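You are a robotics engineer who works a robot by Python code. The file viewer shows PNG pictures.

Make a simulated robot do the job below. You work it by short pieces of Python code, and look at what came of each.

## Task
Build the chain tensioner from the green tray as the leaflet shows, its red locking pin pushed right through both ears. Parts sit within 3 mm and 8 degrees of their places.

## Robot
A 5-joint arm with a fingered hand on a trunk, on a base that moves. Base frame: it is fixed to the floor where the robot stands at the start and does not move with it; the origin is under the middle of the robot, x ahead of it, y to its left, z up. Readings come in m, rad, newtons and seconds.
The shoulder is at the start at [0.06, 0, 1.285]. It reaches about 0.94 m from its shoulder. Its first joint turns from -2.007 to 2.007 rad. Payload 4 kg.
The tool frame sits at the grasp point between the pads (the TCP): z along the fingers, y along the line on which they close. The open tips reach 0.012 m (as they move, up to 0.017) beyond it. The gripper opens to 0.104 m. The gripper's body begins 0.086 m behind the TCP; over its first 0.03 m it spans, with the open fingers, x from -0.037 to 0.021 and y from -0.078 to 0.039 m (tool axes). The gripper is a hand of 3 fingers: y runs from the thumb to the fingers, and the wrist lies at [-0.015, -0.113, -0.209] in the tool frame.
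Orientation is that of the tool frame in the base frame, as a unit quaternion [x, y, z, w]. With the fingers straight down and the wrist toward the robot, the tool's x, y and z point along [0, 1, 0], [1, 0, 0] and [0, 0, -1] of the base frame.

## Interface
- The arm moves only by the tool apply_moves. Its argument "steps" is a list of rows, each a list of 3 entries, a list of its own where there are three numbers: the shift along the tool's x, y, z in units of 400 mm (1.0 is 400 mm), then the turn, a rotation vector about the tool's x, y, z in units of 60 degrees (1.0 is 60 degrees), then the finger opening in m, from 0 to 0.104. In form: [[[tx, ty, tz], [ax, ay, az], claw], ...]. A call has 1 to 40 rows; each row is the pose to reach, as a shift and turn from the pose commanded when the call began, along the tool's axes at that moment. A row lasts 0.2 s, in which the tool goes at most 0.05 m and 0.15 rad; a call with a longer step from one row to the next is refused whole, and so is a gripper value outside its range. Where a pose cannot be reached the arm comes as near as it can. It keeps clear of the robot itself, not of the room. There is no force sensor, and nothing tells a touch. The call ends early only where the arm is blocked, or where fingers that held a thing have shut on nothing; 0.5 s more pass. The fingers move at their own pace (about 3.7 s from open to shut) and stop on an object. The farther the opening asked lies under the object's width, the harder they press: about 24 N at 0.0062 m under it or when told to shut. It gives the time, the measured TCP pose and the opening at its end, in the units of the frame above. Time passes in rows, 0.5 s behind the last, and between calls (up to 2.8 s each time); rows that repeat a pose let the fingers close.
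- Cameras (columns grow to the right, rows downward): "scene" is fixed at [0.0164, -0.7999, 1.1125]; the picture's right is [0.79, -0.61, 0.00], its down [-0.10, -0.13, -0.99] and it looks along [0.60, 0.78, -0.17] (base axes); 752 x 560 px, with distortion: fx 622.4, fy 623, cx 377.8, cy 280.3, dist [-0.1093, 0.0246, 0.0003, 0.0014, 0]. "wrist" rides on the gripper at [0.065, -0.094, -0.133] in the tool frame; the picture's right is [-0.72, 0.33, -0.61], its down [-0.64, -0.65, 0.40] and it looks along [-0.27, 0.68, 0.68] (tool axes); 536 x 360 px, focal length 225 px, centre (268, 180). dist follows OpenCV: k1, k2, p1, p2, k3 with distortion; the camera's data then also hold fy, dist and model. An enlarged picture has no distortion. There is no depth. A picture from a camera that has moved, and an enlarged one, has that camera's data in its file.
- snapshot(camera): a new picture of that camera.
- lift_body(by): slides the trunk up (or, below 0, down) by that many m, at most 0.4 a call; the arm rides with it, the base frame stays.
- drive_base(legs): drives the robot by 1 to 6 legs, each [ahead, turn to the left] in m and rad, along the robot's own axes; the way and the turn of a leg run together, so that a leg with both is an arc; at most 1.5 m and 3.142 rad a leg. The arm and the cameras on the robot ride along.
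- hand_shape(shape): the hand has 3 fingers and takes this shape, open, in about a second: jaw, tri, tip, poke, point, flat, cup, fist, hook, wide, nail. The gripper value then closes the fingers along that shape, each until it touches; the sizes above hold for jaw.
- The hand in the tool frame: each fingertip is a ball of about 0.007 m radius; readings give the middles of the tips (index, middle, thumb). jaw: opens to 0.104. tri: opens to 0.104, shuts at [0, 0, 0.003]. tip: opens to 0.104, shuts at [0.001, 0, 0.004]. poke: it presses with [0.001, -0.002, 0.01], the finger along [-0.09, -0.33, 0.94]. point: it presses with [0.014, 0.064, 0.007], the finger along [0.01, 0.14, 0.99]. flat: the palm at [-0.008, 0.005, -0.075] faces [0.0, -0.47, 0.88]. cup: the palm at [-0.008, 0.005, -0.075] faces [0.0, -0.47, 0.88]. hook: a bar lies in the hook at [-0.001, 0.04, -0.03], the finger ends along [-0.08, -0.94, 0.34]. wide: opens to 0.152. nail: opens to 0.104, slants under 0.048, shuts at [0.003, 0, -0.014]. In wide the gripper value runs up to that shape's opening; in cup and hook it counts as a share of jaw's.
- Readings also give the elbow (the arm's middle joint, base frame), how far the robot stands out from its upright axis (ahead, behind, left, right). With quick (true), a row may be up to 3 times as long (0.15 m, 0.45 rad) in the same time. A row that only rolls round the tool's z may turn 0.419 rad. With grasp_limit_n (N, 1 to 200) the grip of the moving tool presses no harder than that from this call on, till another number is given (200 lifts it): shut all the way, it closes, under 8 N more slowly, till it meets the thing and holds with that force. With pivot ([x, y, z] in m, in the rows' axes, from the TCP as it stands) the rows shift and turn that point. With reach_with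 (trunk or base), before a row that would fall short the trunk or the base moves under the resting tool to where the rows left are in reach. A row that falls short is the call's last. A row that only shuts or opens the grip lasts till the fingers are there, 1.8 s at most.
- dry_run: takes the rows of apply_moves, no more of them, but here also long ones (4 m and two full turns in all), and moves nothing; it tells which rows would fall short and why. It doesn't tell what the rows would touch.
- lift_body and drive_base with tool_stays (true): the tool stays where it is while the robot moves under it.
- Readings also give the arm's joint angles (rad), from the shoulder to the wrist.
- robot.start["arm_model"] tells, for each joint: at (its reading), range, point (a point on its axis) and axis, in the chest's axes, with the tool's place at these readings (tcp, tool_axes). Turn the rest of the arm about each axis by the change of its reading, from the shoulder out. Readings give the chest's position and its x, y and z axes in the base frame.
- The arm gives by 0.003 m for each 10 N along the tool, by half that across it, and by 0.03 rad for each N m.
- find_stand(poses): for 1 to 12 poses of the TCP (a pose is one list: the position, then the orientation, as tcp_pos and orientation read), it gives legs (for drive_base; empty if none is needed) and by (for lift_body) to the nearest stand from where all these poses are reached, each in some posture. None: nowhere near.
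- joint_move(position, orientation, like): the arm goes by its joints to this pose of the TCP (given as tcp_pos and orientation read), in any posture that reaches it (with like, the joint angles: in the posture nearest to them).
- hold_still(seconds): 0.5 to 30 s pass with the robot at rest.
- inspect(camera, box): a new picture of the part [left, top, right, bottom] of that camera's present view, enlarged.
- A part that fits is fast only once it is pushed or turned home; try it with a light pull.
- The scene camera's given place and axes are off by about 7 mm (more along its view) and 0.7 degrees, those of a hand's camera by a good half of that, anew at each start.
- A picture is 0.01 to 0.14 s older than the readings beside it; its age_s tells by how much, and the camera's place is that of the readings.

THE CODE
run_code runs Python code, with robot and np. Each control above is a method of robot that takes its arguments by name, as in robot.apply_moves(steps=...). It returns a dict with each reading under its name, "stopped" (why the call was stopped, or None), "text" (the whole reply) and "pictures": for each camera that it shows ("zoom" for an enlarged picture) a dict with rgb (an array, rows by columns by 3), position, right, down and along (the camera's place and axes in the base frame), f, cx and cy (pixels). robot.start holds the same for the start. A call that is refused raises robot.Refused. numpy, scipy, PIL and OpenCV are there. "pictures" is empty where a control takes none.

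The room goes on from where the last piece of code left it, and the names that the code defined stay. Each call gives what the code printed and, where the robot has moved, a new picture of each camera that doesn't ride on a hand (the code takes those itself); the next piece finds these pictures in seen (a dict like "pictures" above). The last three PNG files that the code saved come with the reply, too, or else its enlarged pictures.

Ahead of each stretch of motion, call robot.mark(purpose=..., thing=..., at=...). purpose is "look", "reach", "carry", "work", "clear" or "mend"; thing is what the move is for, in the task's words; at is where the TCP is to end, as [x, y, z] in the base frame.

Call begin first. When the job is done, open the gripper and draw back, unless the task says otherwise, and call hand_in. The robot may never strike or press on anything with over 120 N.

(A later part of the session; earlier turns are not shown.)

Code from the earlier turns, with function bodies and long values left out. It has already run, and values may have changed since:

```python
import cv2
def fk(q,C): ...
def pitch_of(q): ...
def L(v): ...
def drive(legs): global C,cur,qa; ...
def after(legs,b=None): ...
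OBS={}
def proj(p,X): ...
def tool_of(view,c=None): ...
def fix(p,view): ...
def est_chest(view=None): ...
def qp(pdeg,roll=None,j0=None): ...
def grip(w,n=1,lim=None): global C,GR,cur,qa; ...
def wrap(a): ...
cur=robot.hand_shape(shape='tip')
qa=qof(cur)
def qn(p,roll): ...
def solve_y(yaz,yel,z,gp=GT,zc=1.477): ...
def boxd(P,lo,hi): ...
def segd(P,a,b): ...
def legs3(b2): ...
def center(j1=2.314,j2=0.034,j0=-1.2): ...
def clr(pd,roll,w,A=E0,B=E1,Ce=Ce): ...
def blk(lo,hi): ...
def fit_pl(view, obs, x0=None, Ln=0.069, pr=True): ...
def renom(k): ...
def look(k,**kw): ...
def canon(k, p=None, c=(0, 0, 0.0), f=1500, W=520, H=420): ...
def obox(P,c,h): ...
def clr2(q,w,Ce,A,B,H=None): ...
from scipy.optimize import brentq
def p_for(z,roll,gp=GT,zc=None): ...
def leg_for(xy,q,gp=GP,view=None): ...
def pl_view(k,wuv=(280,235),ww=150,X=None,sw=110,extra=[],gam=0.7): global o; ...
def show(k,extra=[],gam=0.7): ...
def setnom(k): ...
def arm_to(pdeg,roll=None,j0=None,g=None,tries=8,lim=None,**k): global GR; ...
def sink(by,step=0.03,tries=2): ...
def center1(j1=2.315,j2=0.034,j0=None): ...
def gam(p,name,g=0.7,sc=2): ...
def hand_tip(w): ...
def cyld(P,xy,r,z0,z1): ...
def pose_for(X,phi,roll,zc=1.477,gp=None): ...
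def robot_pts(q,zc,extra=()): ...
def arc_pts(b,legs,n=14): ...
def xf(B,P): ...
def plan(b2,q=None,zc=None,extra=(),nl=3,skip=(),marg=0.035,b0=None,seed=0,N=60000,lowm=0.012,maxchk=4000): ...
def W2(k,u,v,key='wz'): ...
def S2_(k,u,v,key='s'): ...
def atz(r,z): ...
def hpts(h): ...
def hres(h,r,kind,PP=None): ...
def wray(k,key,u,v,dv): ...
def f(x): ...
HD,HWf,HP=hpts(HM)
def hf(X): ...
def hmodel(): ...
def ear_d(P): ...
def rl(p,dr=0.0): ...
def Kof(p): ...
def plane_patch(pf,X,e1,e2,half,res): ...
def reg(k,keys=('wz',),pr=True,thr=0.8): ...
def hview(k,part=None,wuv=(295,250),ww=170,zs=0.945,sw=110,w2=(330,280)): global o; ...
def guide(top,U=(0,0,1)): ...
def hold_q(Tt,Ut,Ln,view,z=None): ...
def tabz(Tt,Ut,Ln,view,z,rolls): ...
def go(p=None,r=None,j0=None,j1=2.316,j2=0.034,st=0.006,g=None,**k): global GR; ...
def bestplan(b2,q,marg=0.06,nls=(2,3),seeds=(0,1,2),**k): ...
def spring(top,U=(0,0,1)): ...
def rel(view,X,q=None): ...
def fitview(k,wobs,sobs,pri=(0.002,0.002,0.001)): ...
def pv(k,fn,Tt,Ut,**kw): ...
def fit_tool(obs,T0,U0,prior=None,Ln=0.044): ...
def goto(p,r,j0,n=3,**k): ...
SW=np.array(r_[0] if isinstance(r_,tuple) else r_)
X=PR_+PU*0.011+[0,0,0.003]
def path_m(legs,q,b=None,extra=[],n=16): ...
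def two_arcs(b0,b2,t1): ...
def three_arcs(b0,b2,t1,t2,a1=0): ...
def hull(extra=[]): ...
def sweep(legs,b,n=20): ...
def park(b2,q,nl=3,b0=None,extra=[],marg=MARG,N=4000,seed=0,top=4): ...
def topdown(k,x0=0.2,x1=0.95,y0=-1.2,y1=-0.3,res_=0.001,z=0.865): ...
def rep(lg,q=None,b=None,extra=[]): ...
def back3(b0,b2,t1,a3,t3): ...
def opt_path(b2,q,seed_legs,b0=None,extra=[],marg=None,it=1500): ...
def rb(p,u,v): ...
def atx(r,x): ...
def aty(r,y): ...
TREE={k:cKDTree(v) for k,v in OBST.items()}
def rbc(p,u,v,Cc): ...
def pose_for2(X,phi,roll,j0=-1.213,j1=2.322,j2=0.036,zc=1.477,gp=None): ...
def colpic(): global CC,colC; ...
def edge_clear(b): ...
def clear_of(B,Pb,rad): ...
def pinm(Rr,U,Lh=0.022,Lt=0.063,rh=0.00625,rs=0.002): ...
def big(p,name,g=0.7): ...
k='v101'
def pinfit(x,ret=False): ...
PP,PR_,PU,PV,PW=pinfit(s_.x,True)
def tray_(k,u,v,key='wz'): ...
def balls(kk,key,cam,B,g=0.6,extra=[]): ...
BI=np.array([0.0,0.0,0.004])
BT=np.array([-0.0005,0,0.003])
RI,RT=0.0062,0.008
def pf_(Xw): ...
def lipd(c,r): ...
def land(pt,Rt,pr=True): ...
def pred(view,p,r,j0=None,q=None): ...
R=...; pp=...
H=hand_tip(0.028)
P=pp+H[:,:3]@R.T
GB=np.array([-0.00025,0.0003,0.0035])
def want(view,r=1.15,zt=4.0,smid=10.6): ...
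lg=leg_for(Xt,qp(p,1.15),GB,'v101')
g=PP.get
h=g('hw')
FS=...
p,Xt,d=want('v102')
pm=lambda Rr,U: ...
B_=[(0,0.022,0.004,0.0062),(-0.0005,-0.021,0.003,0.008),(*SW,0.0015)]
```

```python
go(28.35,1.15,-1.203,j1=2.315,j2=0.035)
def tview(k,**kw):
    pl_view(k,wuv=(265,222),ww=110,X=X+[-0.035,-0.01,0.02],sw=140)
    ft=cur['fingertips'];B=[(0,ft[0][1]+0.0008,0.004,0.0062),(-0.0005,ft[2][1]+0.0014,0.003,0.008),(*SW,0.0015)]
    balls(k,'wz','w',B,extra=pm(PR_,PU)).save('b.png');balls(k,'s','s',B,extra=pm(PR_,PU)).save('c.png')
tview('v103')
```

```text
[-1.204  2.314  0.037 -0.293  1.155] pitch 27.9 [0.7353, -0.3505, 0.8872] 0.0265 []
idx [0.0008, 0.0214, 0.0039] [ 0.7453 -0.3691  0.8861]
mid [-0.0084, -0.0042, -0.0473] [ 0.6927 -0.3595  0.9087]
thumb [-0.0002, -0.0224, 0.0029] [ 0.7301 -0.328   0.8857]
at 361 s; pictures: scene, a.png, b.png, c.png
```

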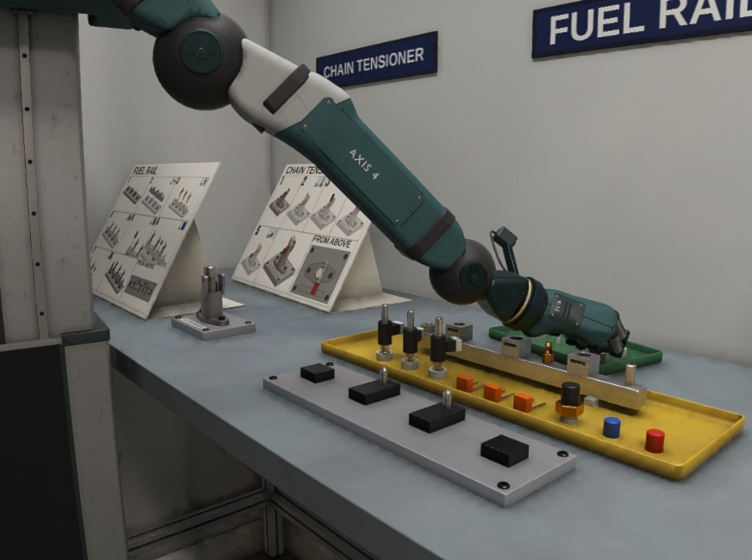

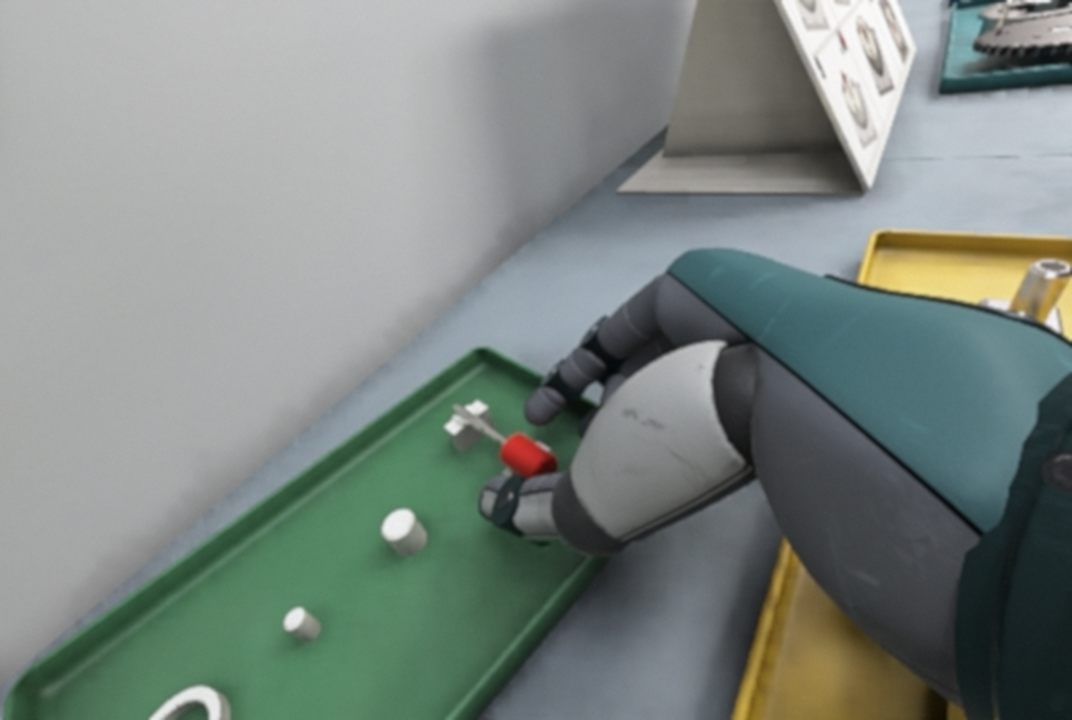

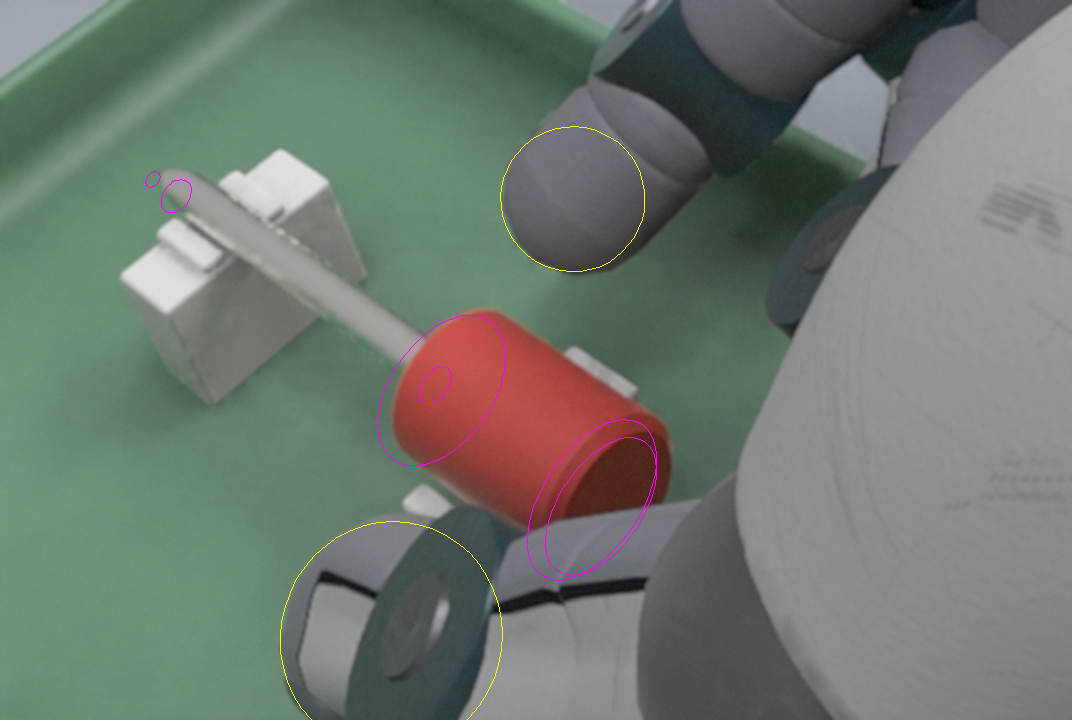

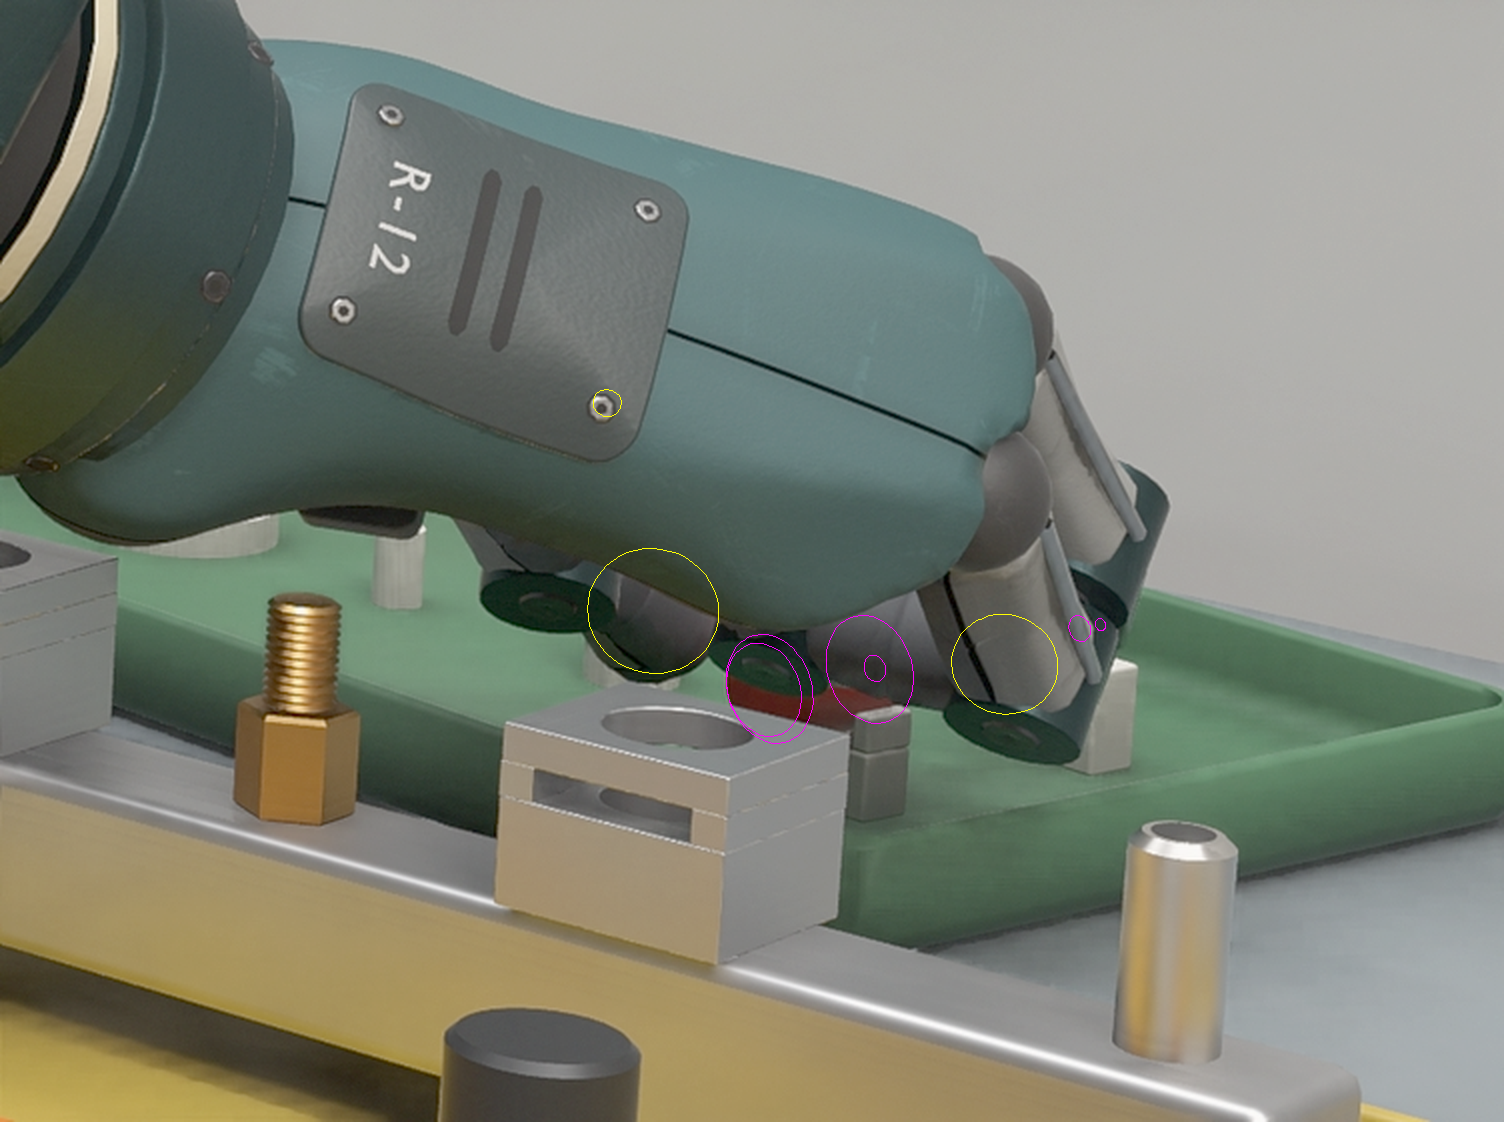

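```python
FS.update(lb=PW(g('f0'),h,g('zf')),Rf=PW(g('s1'),-h,g('zl')),Rr=PW(g('s0'),-h,g('zl')),Lf=PW(g('s1'),h,g('zl')))
fitview('v103',[(FS['lf'],120,276),(FS['lr'],166,314),(FS['rf'],281,148),(FS['rr'],329,182),(FS['rb'],367,274),(FS['lb'],212,405),(FS['Rf'],574,346),(FS['Rr'],638,389),(FS['Lf'],402,504)],[(SW,602,407)])
land(*tool_of('v103'));p,Xt,d=want('v103')
```

```text
dv [ 0.0009  0.0009 -0.0004] [-0.03  0.08 -0.07  0.04  0.09 -0.   -0.12  0.05 -0.15  0.    0.1  -0.06 -0.07 -0.04 -0.04 -0.   -0.03  0.01  0.1   0.    0.07  0.13  0.08  0.04  0.19  0.03
  0.13 -0.18  0.38  0.27]
 idx y 15.8 s 19.1 l -12.1 z 4.9 th 22.0 lip 2.0 | thumb y -13.9 s 4.9 l 14.0 z 5.0 th 19.5 lip 0.9 skew 26.3
 idx y 16.4 s 18.9 l -12.5 z 4.0 th 17.6 lip 1.2 | thumb y -14.1 s 4.3 l 14.3 z 4.0 th 15.7 lip 0.5 skew 26.5
p 28.12 shift radial -0.0004 left -0.0009
at 361 s; pictures: none, as the robot has not moved
```

```python
go(28.35,1.15,-1.2025,j1=2.315,j2=0.036)
tview('v104')
def autoreg(k,ref,pts,sref,hw=22):
    # track corner points from a registered view by template matching
    def trk(key,cam,Pw0,Pw1,hw,m=22):
        a,b=OBS[ref][key],OBS[k][key];u0=proj(fix(a,'S' if cam=='s' else ref),Pw0);u1=proj(fix(b,'S' if cam=='s' else k),Pw1)
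        A=cv2.getRectSubPix(a['rgb'].mean(2).astype('f4'),(2*hw+1,)*2,tuple(map(float,u0)));B=cv2.getRectSubPix(b['rgb'].mean(2).astype('f4'),(2*(hw+m)+1,)*2,tuple(map(float,u1)))
        c=cv2.matchTemplate(B,A,cv2.TM_CCOEFF_NORMED);j,i=np.unravel_index(c.argmax(),c.shape)
        sub=lambda l,c0,r:0.5*(l-r)/(l-2*c0+r)
        du=np.array([i-m+(sub(*c[j,i-1:i+2]) if 0<i<2*m else 0),j-m+(sub(*c[j-1:j+2,i]) if 0<j<2*m else 0)]);return (u1+du+.5)*2-.5,c.max()
    wob=[]
    for Pw in pts:
        uv,c=trk('wz','w',Pw,Pw,hw)
        if c>0.85:wob.append((Pw,*uv))
    (p0,R0),(p1,R1)=tool_of(ref),tool_of(k);uv,c=trk('s','s',p0+R0@np.array(SW),p1+R1@np.array(SW),16)
    uv=uv+np.array(sref)-((proj(fix(OBS[ref]['s'],'S'),p0+R0@np.array(SW))+.5)*2-.5)
    print(len(wob),uv,c);fitview(k,wob,[(SW,*uv)])
autoreg('v104','v103',[FS[n] for n in ('lf','lr','rf','rr','rb','lb')],(602,407),hw=14);land(*tool_of('v104'))
```

```text
[-1.203  2.316  0.037 -0.283  1.148] pitch 28.6 [0.7333, -0.3503, 0.8831] 0.0265 []
idx [0.0008, 0.0214, 0.0039] [ 0.7428 -0.369   0.8823]
mid [-0.0084, -0.0042, -0.0473] [ 0.6906 -0.3595  0.9056]
thumb [-0.0002, -0.0224, 0.0029] [ 0.7276 -0.3279  0.8821]
6 [603.0968 425.2857] 0.95415986
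dv [ 0.0011  0.0001 -0.0001] [ 0.03  0.02  0.02 -0.01  0.06 -0.04  0.02 -0.02  0.03 -0.01 -0.05  0.02 -0.01 -0.04  0.01 -0.08  0.04 -0.09 -0.03  0.   -0.09]
 idx y 15.6 s 16.8 l -13.0 z 1.3 th 5.9 lip -1.3 | thumb y -16.0 s 1.8 l 14.8 z 1.5 th 5.9 lip 0.8 skew 26.4
at 361 s; pictures: scene, a.png, b.png, c.png
```

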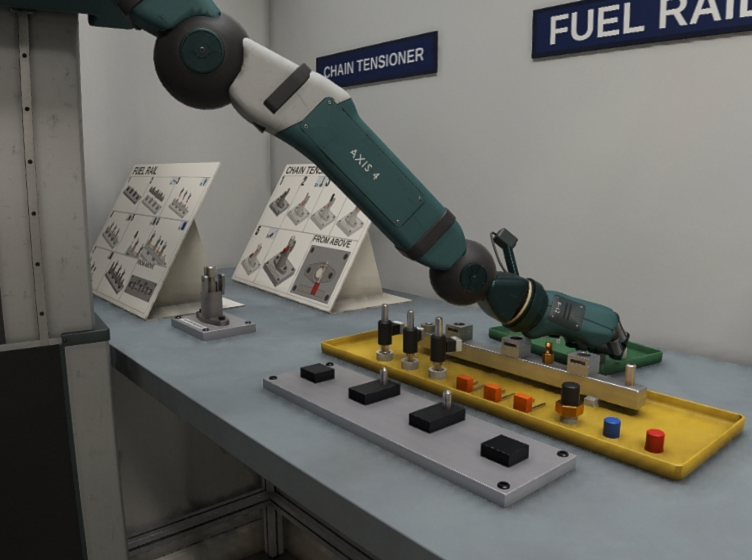

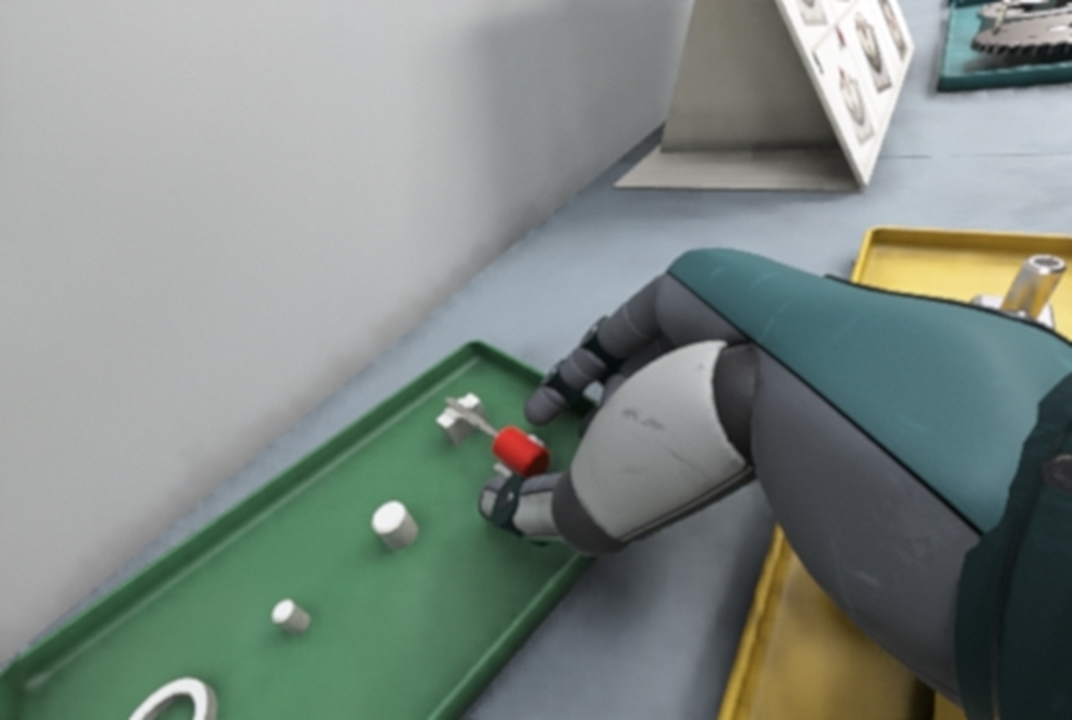

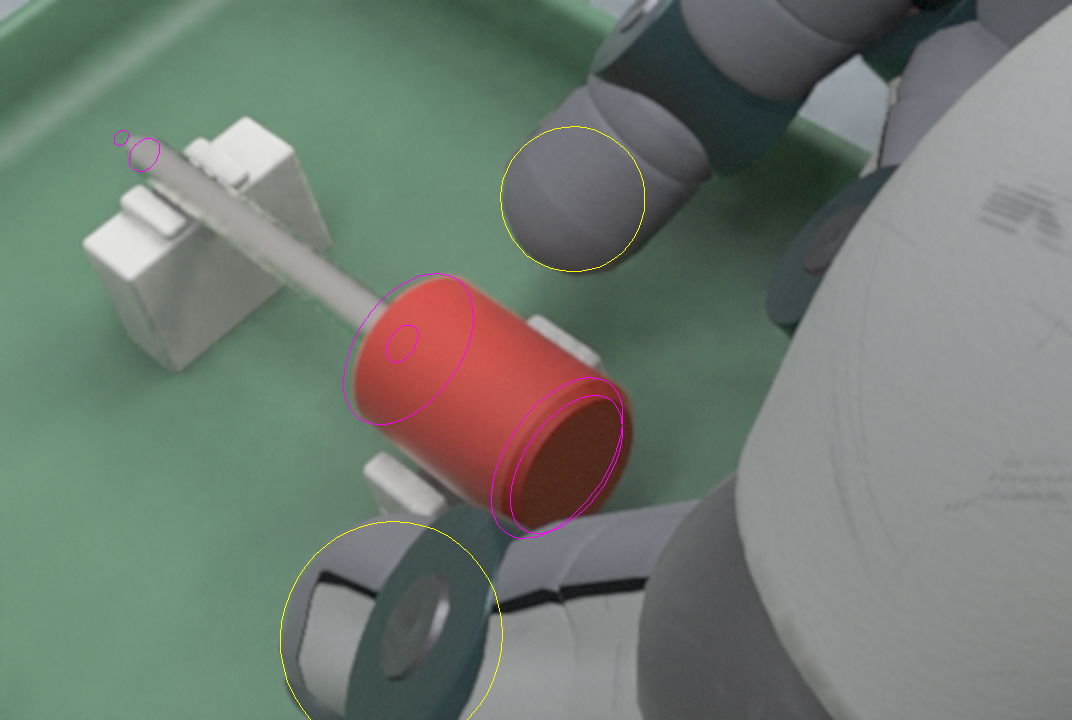

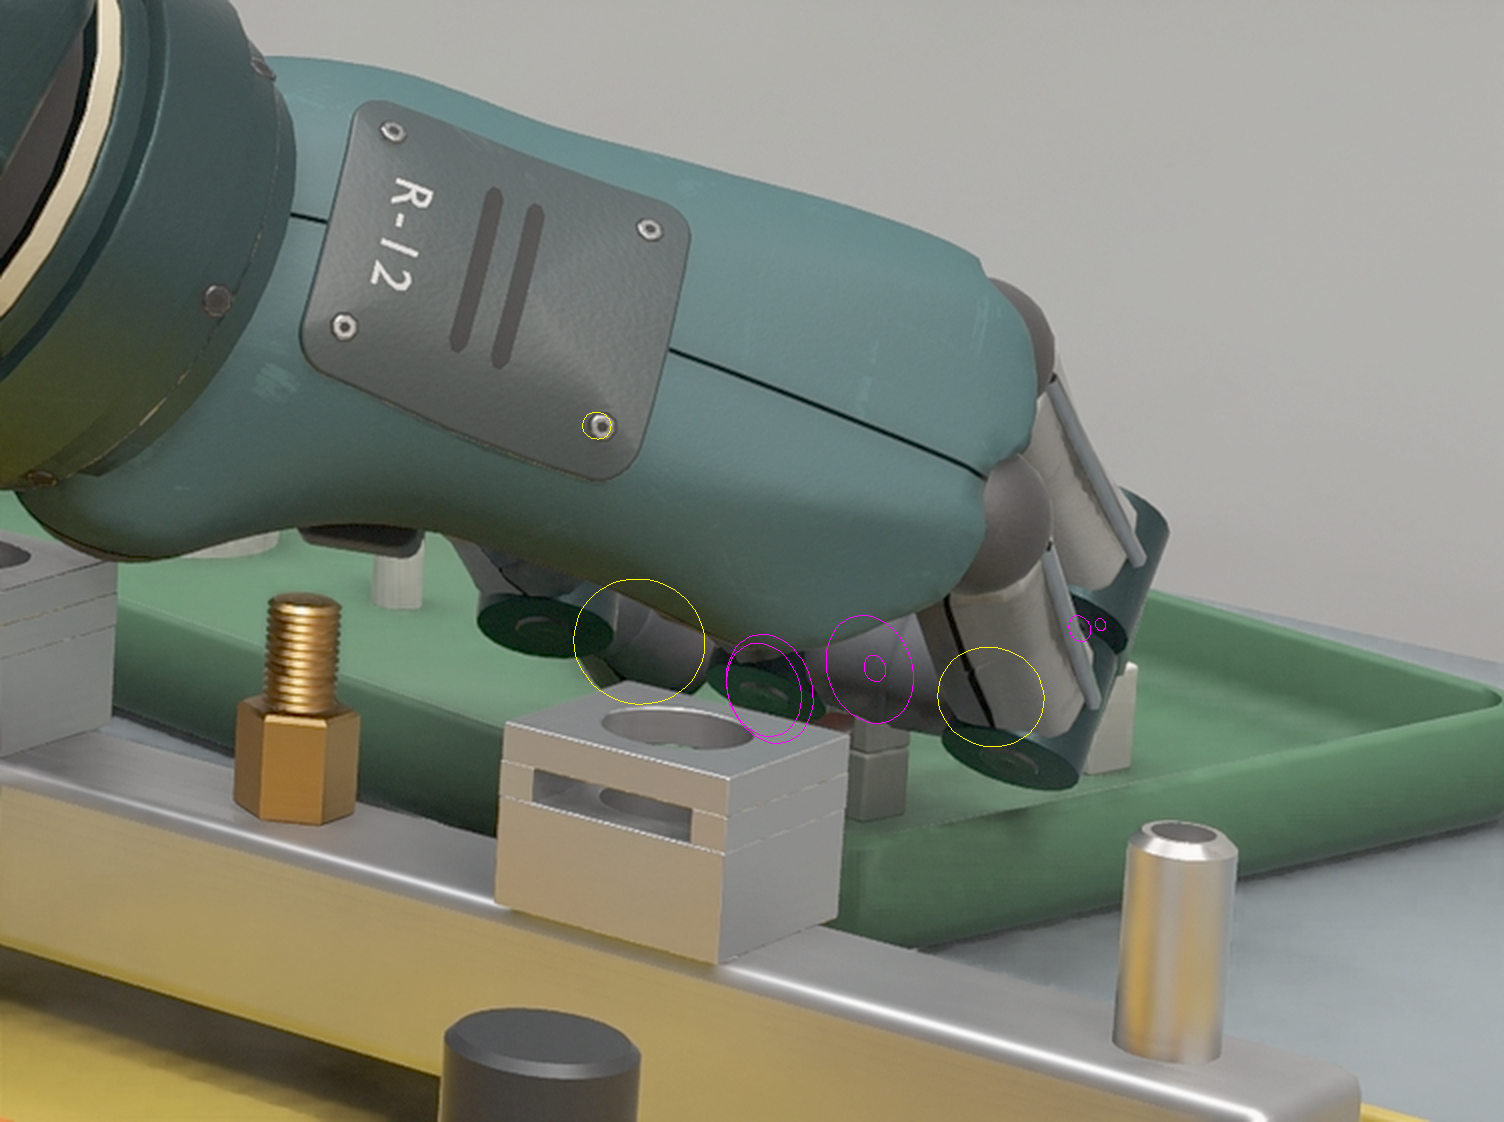

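```python
def nudge(dp=0,dr=0,dj0=0,dj1=0,st=0.006,**k):go(np.degrees(pitch_of(qa))+dp,qa[4]+dr,qa[0]+dj0,j1=qa[1]+dj1,j2=qa[2],st=st,**k)
nudge(dp=-0.55)
tview('v105');autoreg('v105','v103',[FS[n] for n in ('lf','lr','rf','rr','rb','lb')],(602,407),hw=14);land(*tool_of('v105'))
```

```text
[-1.203  2.311  0.045 -0.295  1.147] pitch 28.1 [0.7347, -0.3498, 0.8849] 0.0265 []
idx [0.0008, 0.0214, 0.0039] [ 0.7443 -0.3695  0.8844]
mid [-0.0084, -0.0042, -0.0473] [ 0.6919 -0.3599  0.9072]
thumb [-0.0002, -0.0224, 0.0029] [ 0.7291 -0.3284  0.8839]
6 [604.9794 418.1373] 0.9674389
dv [ 0.0006  0.     -0.0001] [ 0.07  0.13  0.02  0.03  0.12 -0.03  0.07  0.06  0.04  0.05  0.08  0.    0.11  0.1   0.05  0.02  0.1  -0.02 -0.24  0.52  0.4 ]
 idx y 14.8 s 17.5 l -12.7 z 3.4 th 15.0 lip 0.3 | thumb y -16.1 s 2.7 l 14.5 z 3.4 th 13.1 lip 1.0 skew 26.5
at 362 s; pictures: scene, a.png, b.png, c.png
```

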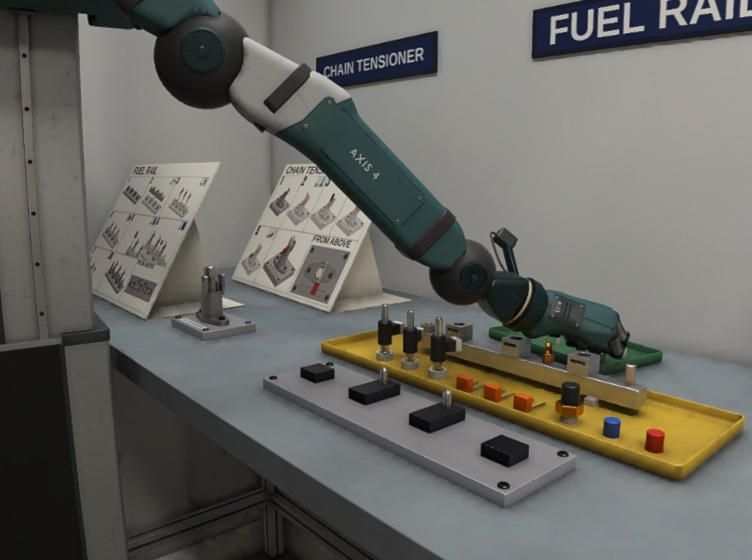

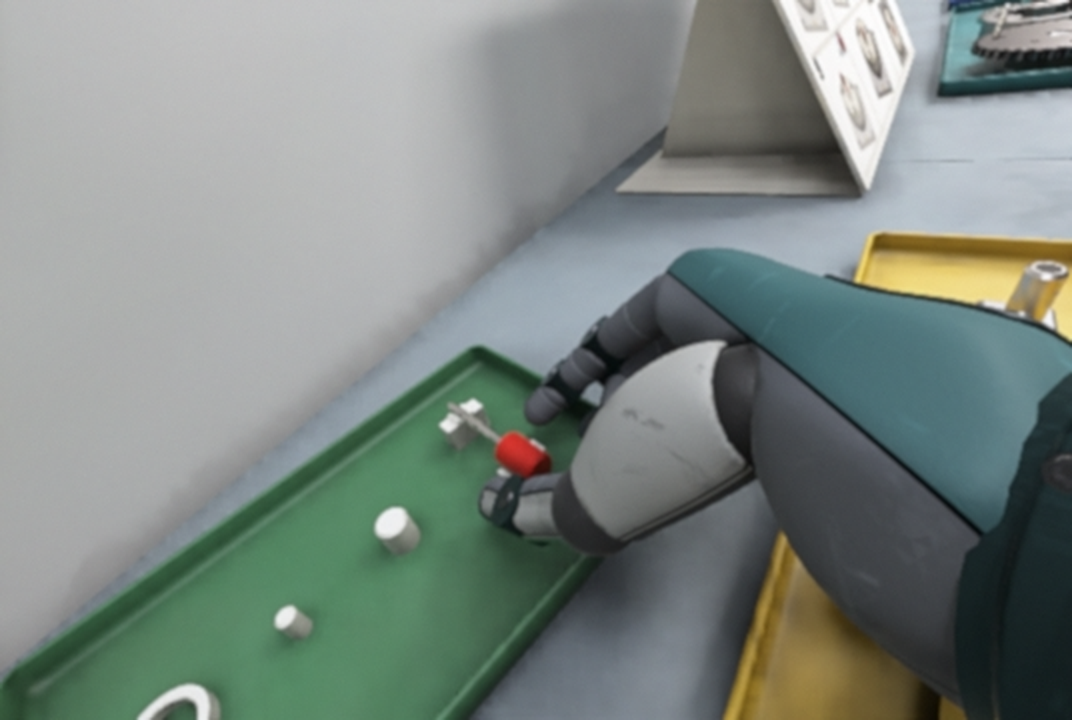

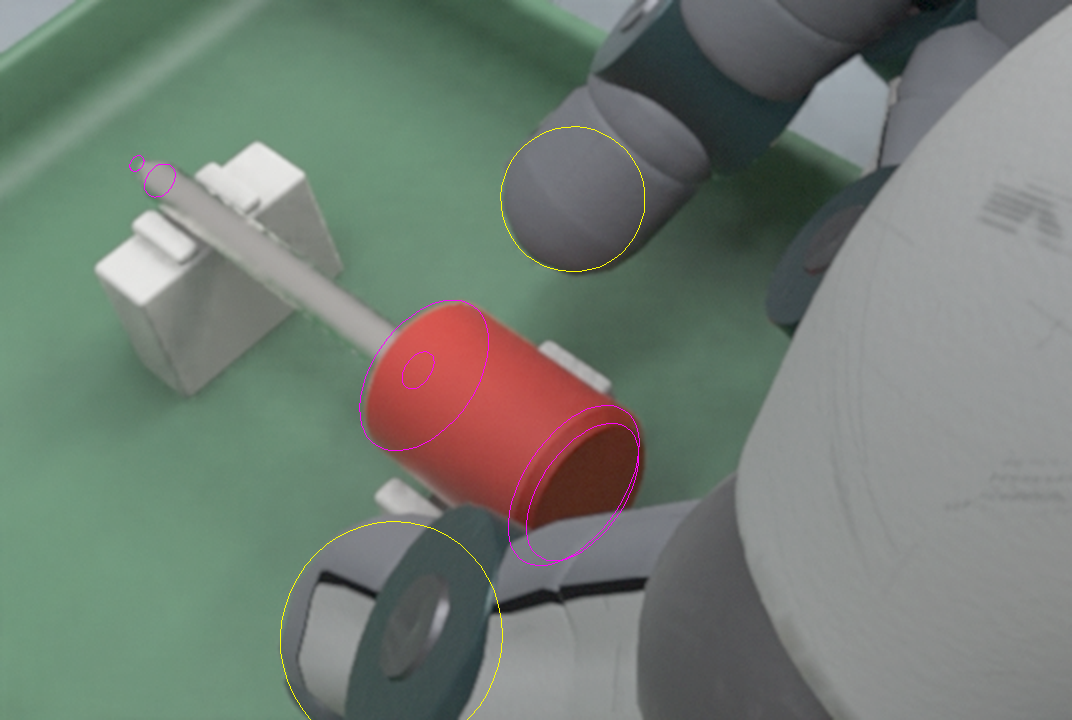

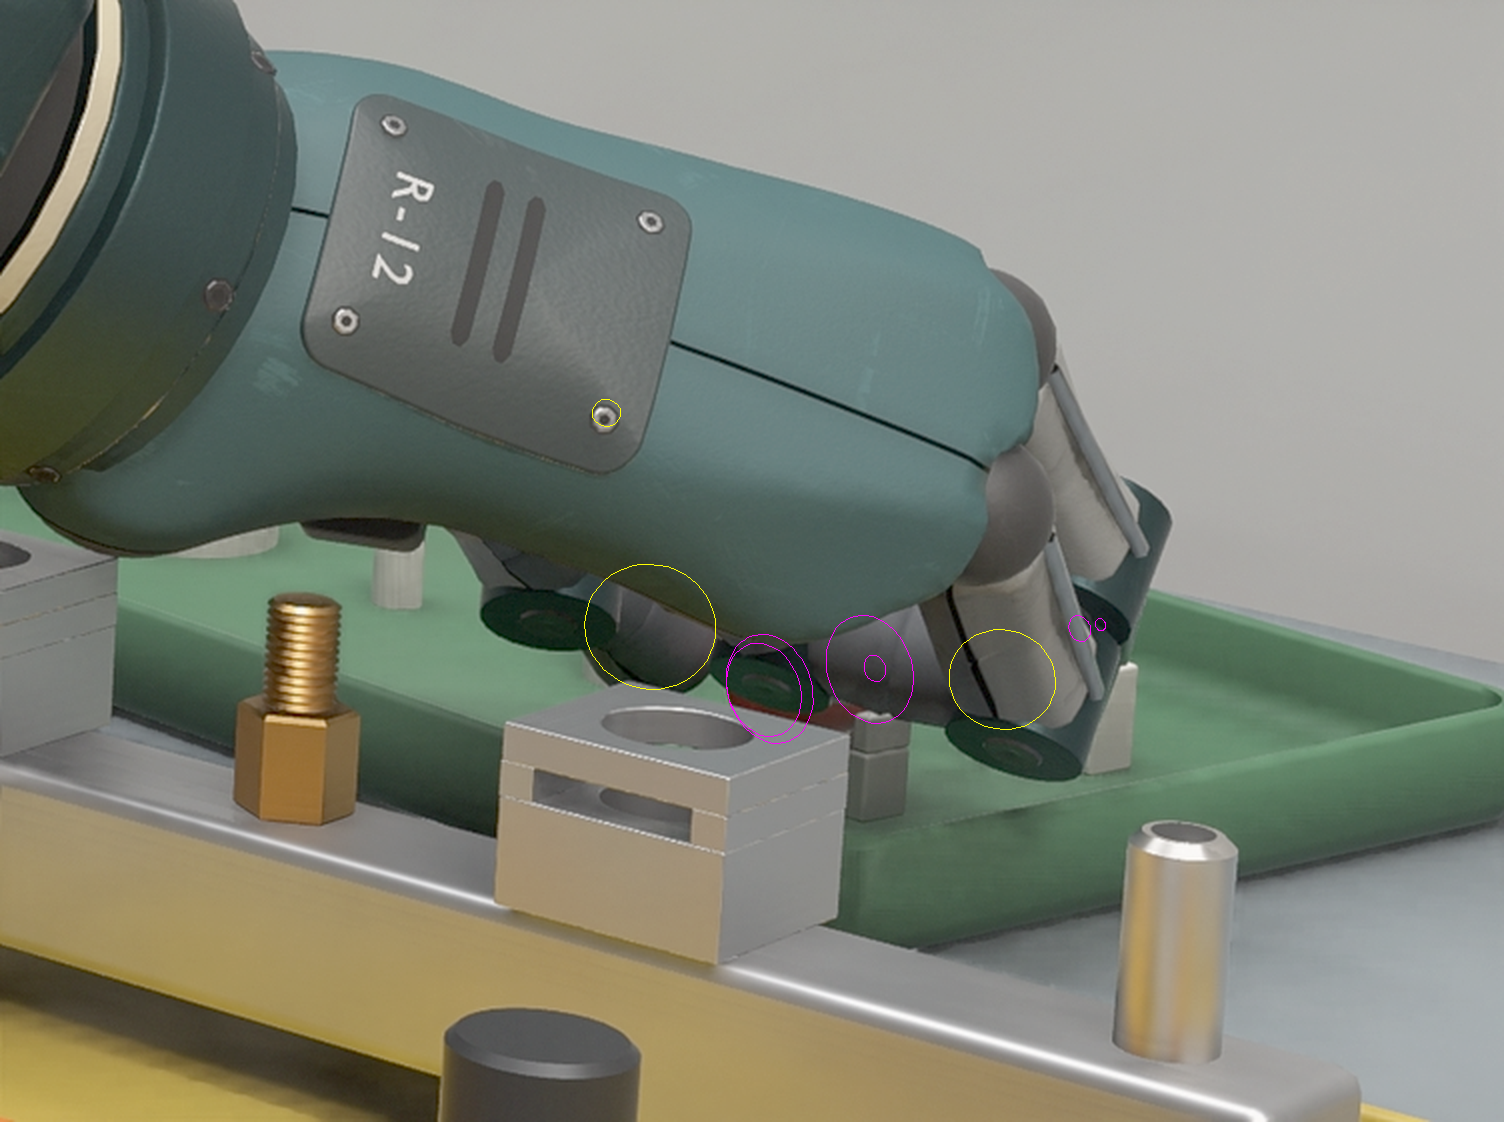

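```python
grip(0.0,1,lim=3)
tview('v106')
```

```text
grip 0.0096 [[0.0007, 0.0109, 0.0033], [-0.0092, -0.0036, -0.0507], [0.0, -0.0142, 0.0031]] [-1.203  2.313  0.042 -0.293  1.147] [0.7347, -0.3497, 0.8854] [] 363.3
idx [0.0007, 0.0109, 0.0033] [ 0.7403 -0.3595  0.8846]
mid [-0.0092, -0.0036, -0.0507] [ 0.6889 -0.3613  0.9086]
thumb [0.0, -0.0142, 0.0031] [ 0.7318 -0.3359  0.884 ]
at 363 s; pictures: scene, a.png, b.png, c.png
```

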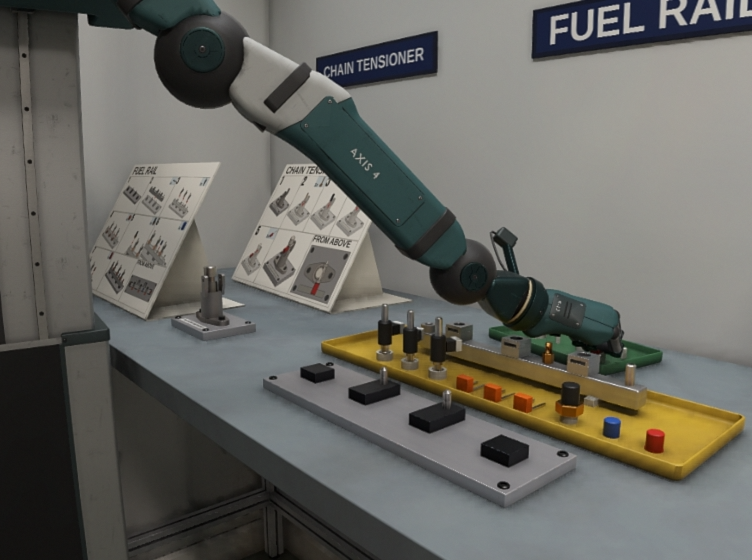

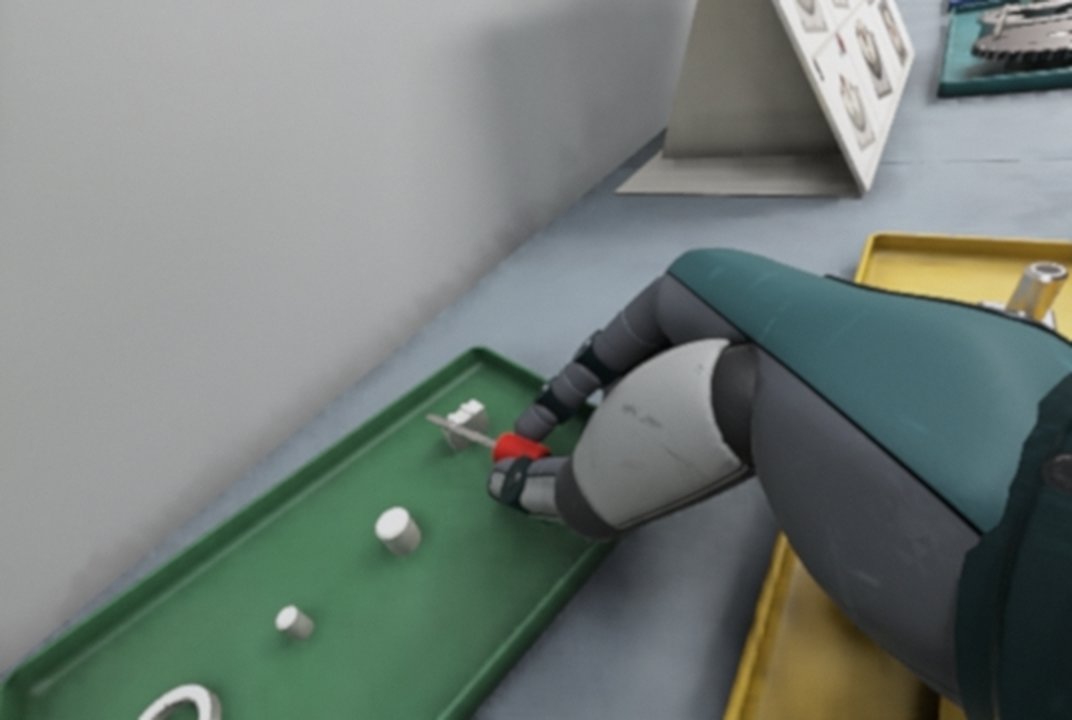

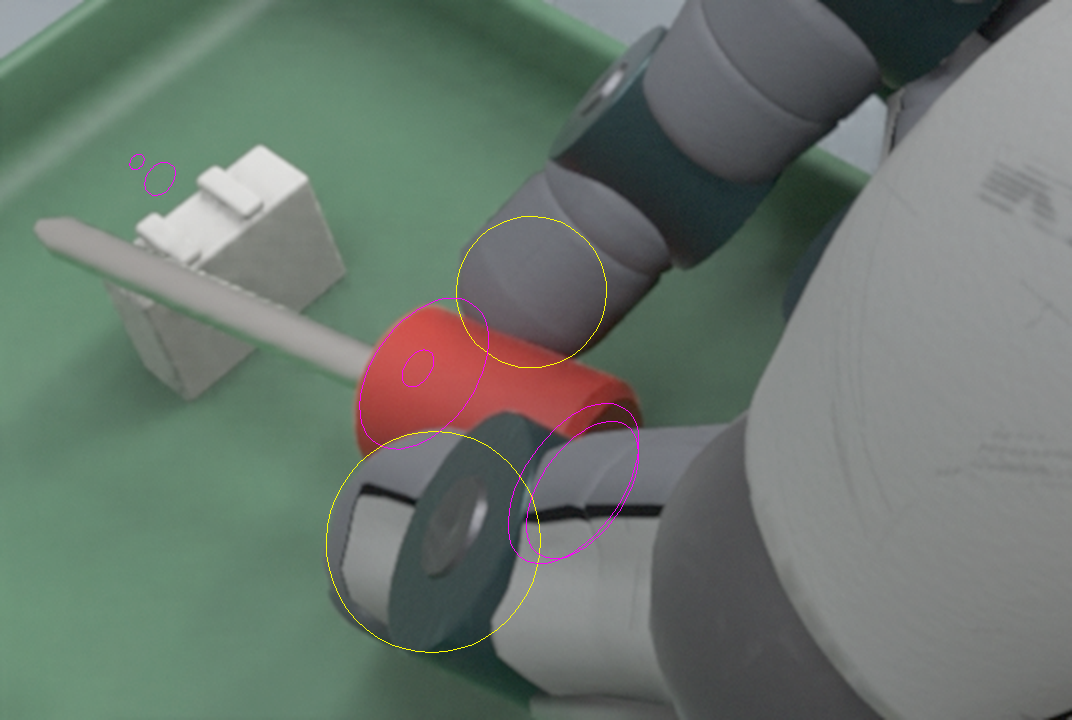

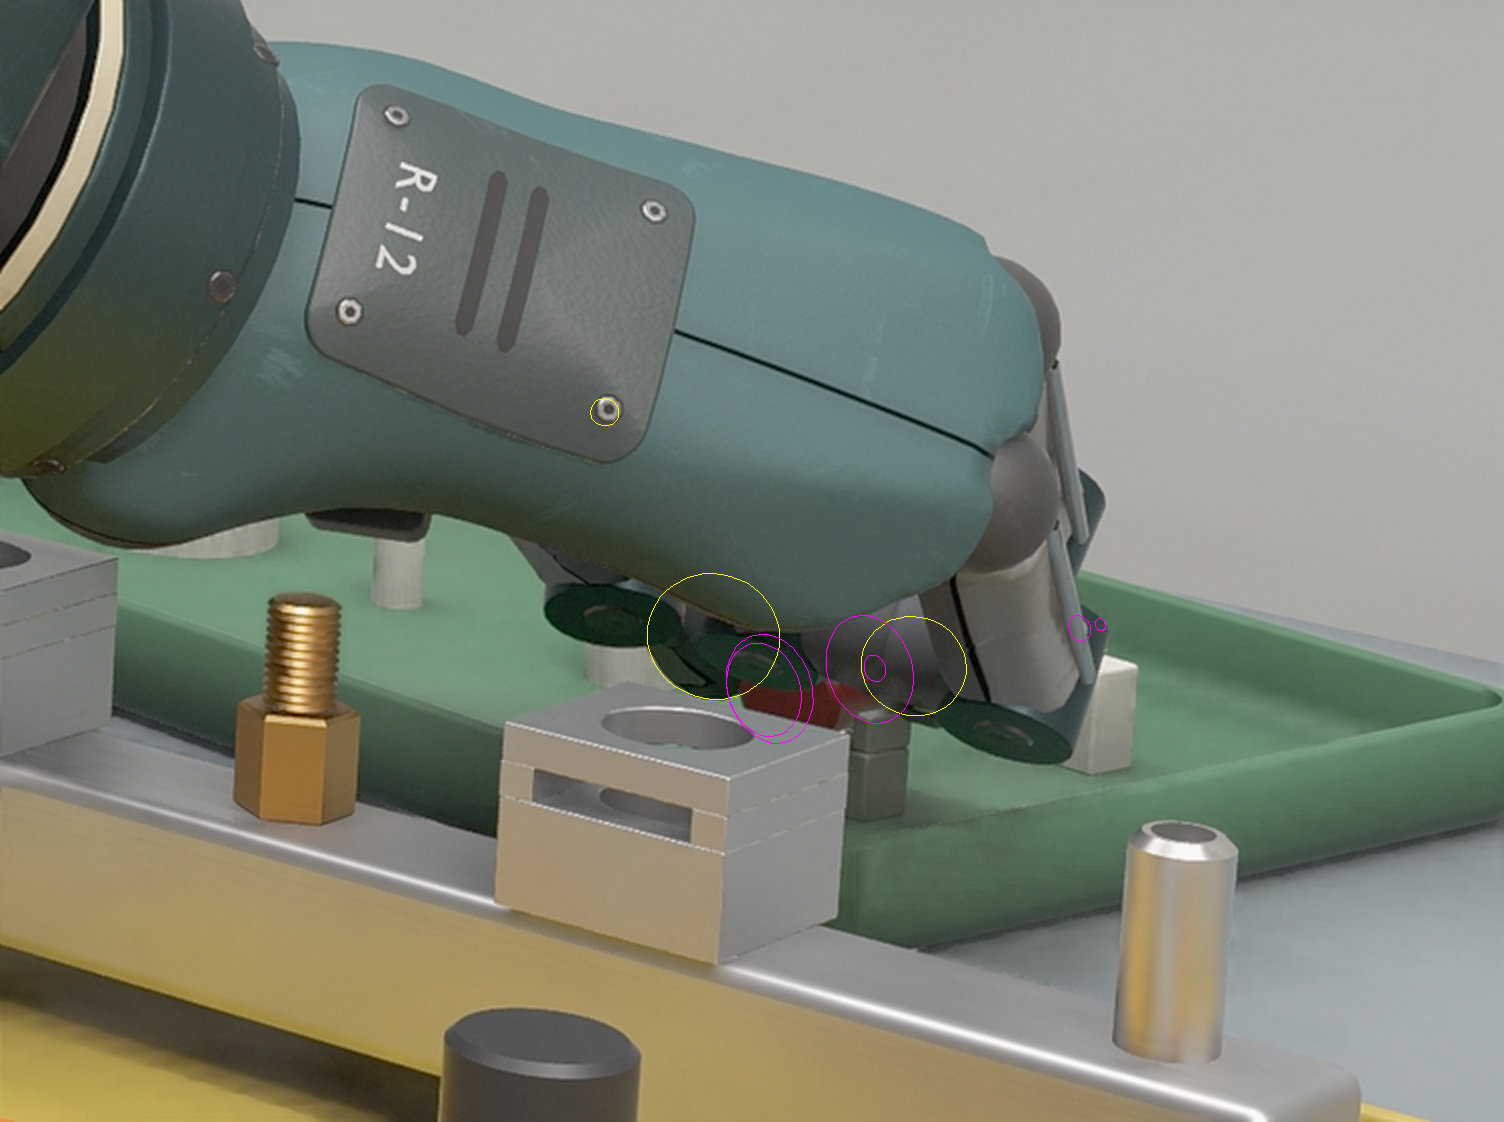

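```python
autoreg('v106','v103',[FS[n] for n in ('rf','rr','rb','lb')],(602,407),hw=14);land(*tool_of('v106'))
robot.mark(purpose='carry',thing='red locking pin',at=L(HWf(-0.075,-0.0093,0.9422)))
nudge(dp=-1.9,st=0.003)
tview('v107')
```

```text
4 [609.3602 407.5601] 0.9558141
dv [ 0.0002 -0.0009  0.0009] [-0.65  0.15 -0.75 -0.69  0.16 -0.76  2.45 -0.15  2.25 -0.67  0.23 -0.7  -0.04  0.21  0.35]
 idx y 13.5 s 16.5 l -12.3 z 4.4 th 19.7 lip 0.9 | thumb y -16.7 s 2.0 l 14.2 z 4.4 th 17.2 lip 2.0 skew 26.5
[-1.203  2.314  0.037 -0.326  1.147] pitch 26.0 [0.7375, -0.3518, 0.8931] 0.0068 []
idx [0.0013, 0.0066, 0.0031] [ 0.7424 -0.3566  0.8935]
mid [-0.0099, -0.0041, -0.0526] [ 0.6894 -0.3623  0.9159]
thumb [0.001, -0.0086, 0.0019] [ 0.7365 -0.3425  0.8935]
at 367 s; pictures: scene, a.png, b.png, c.png
```

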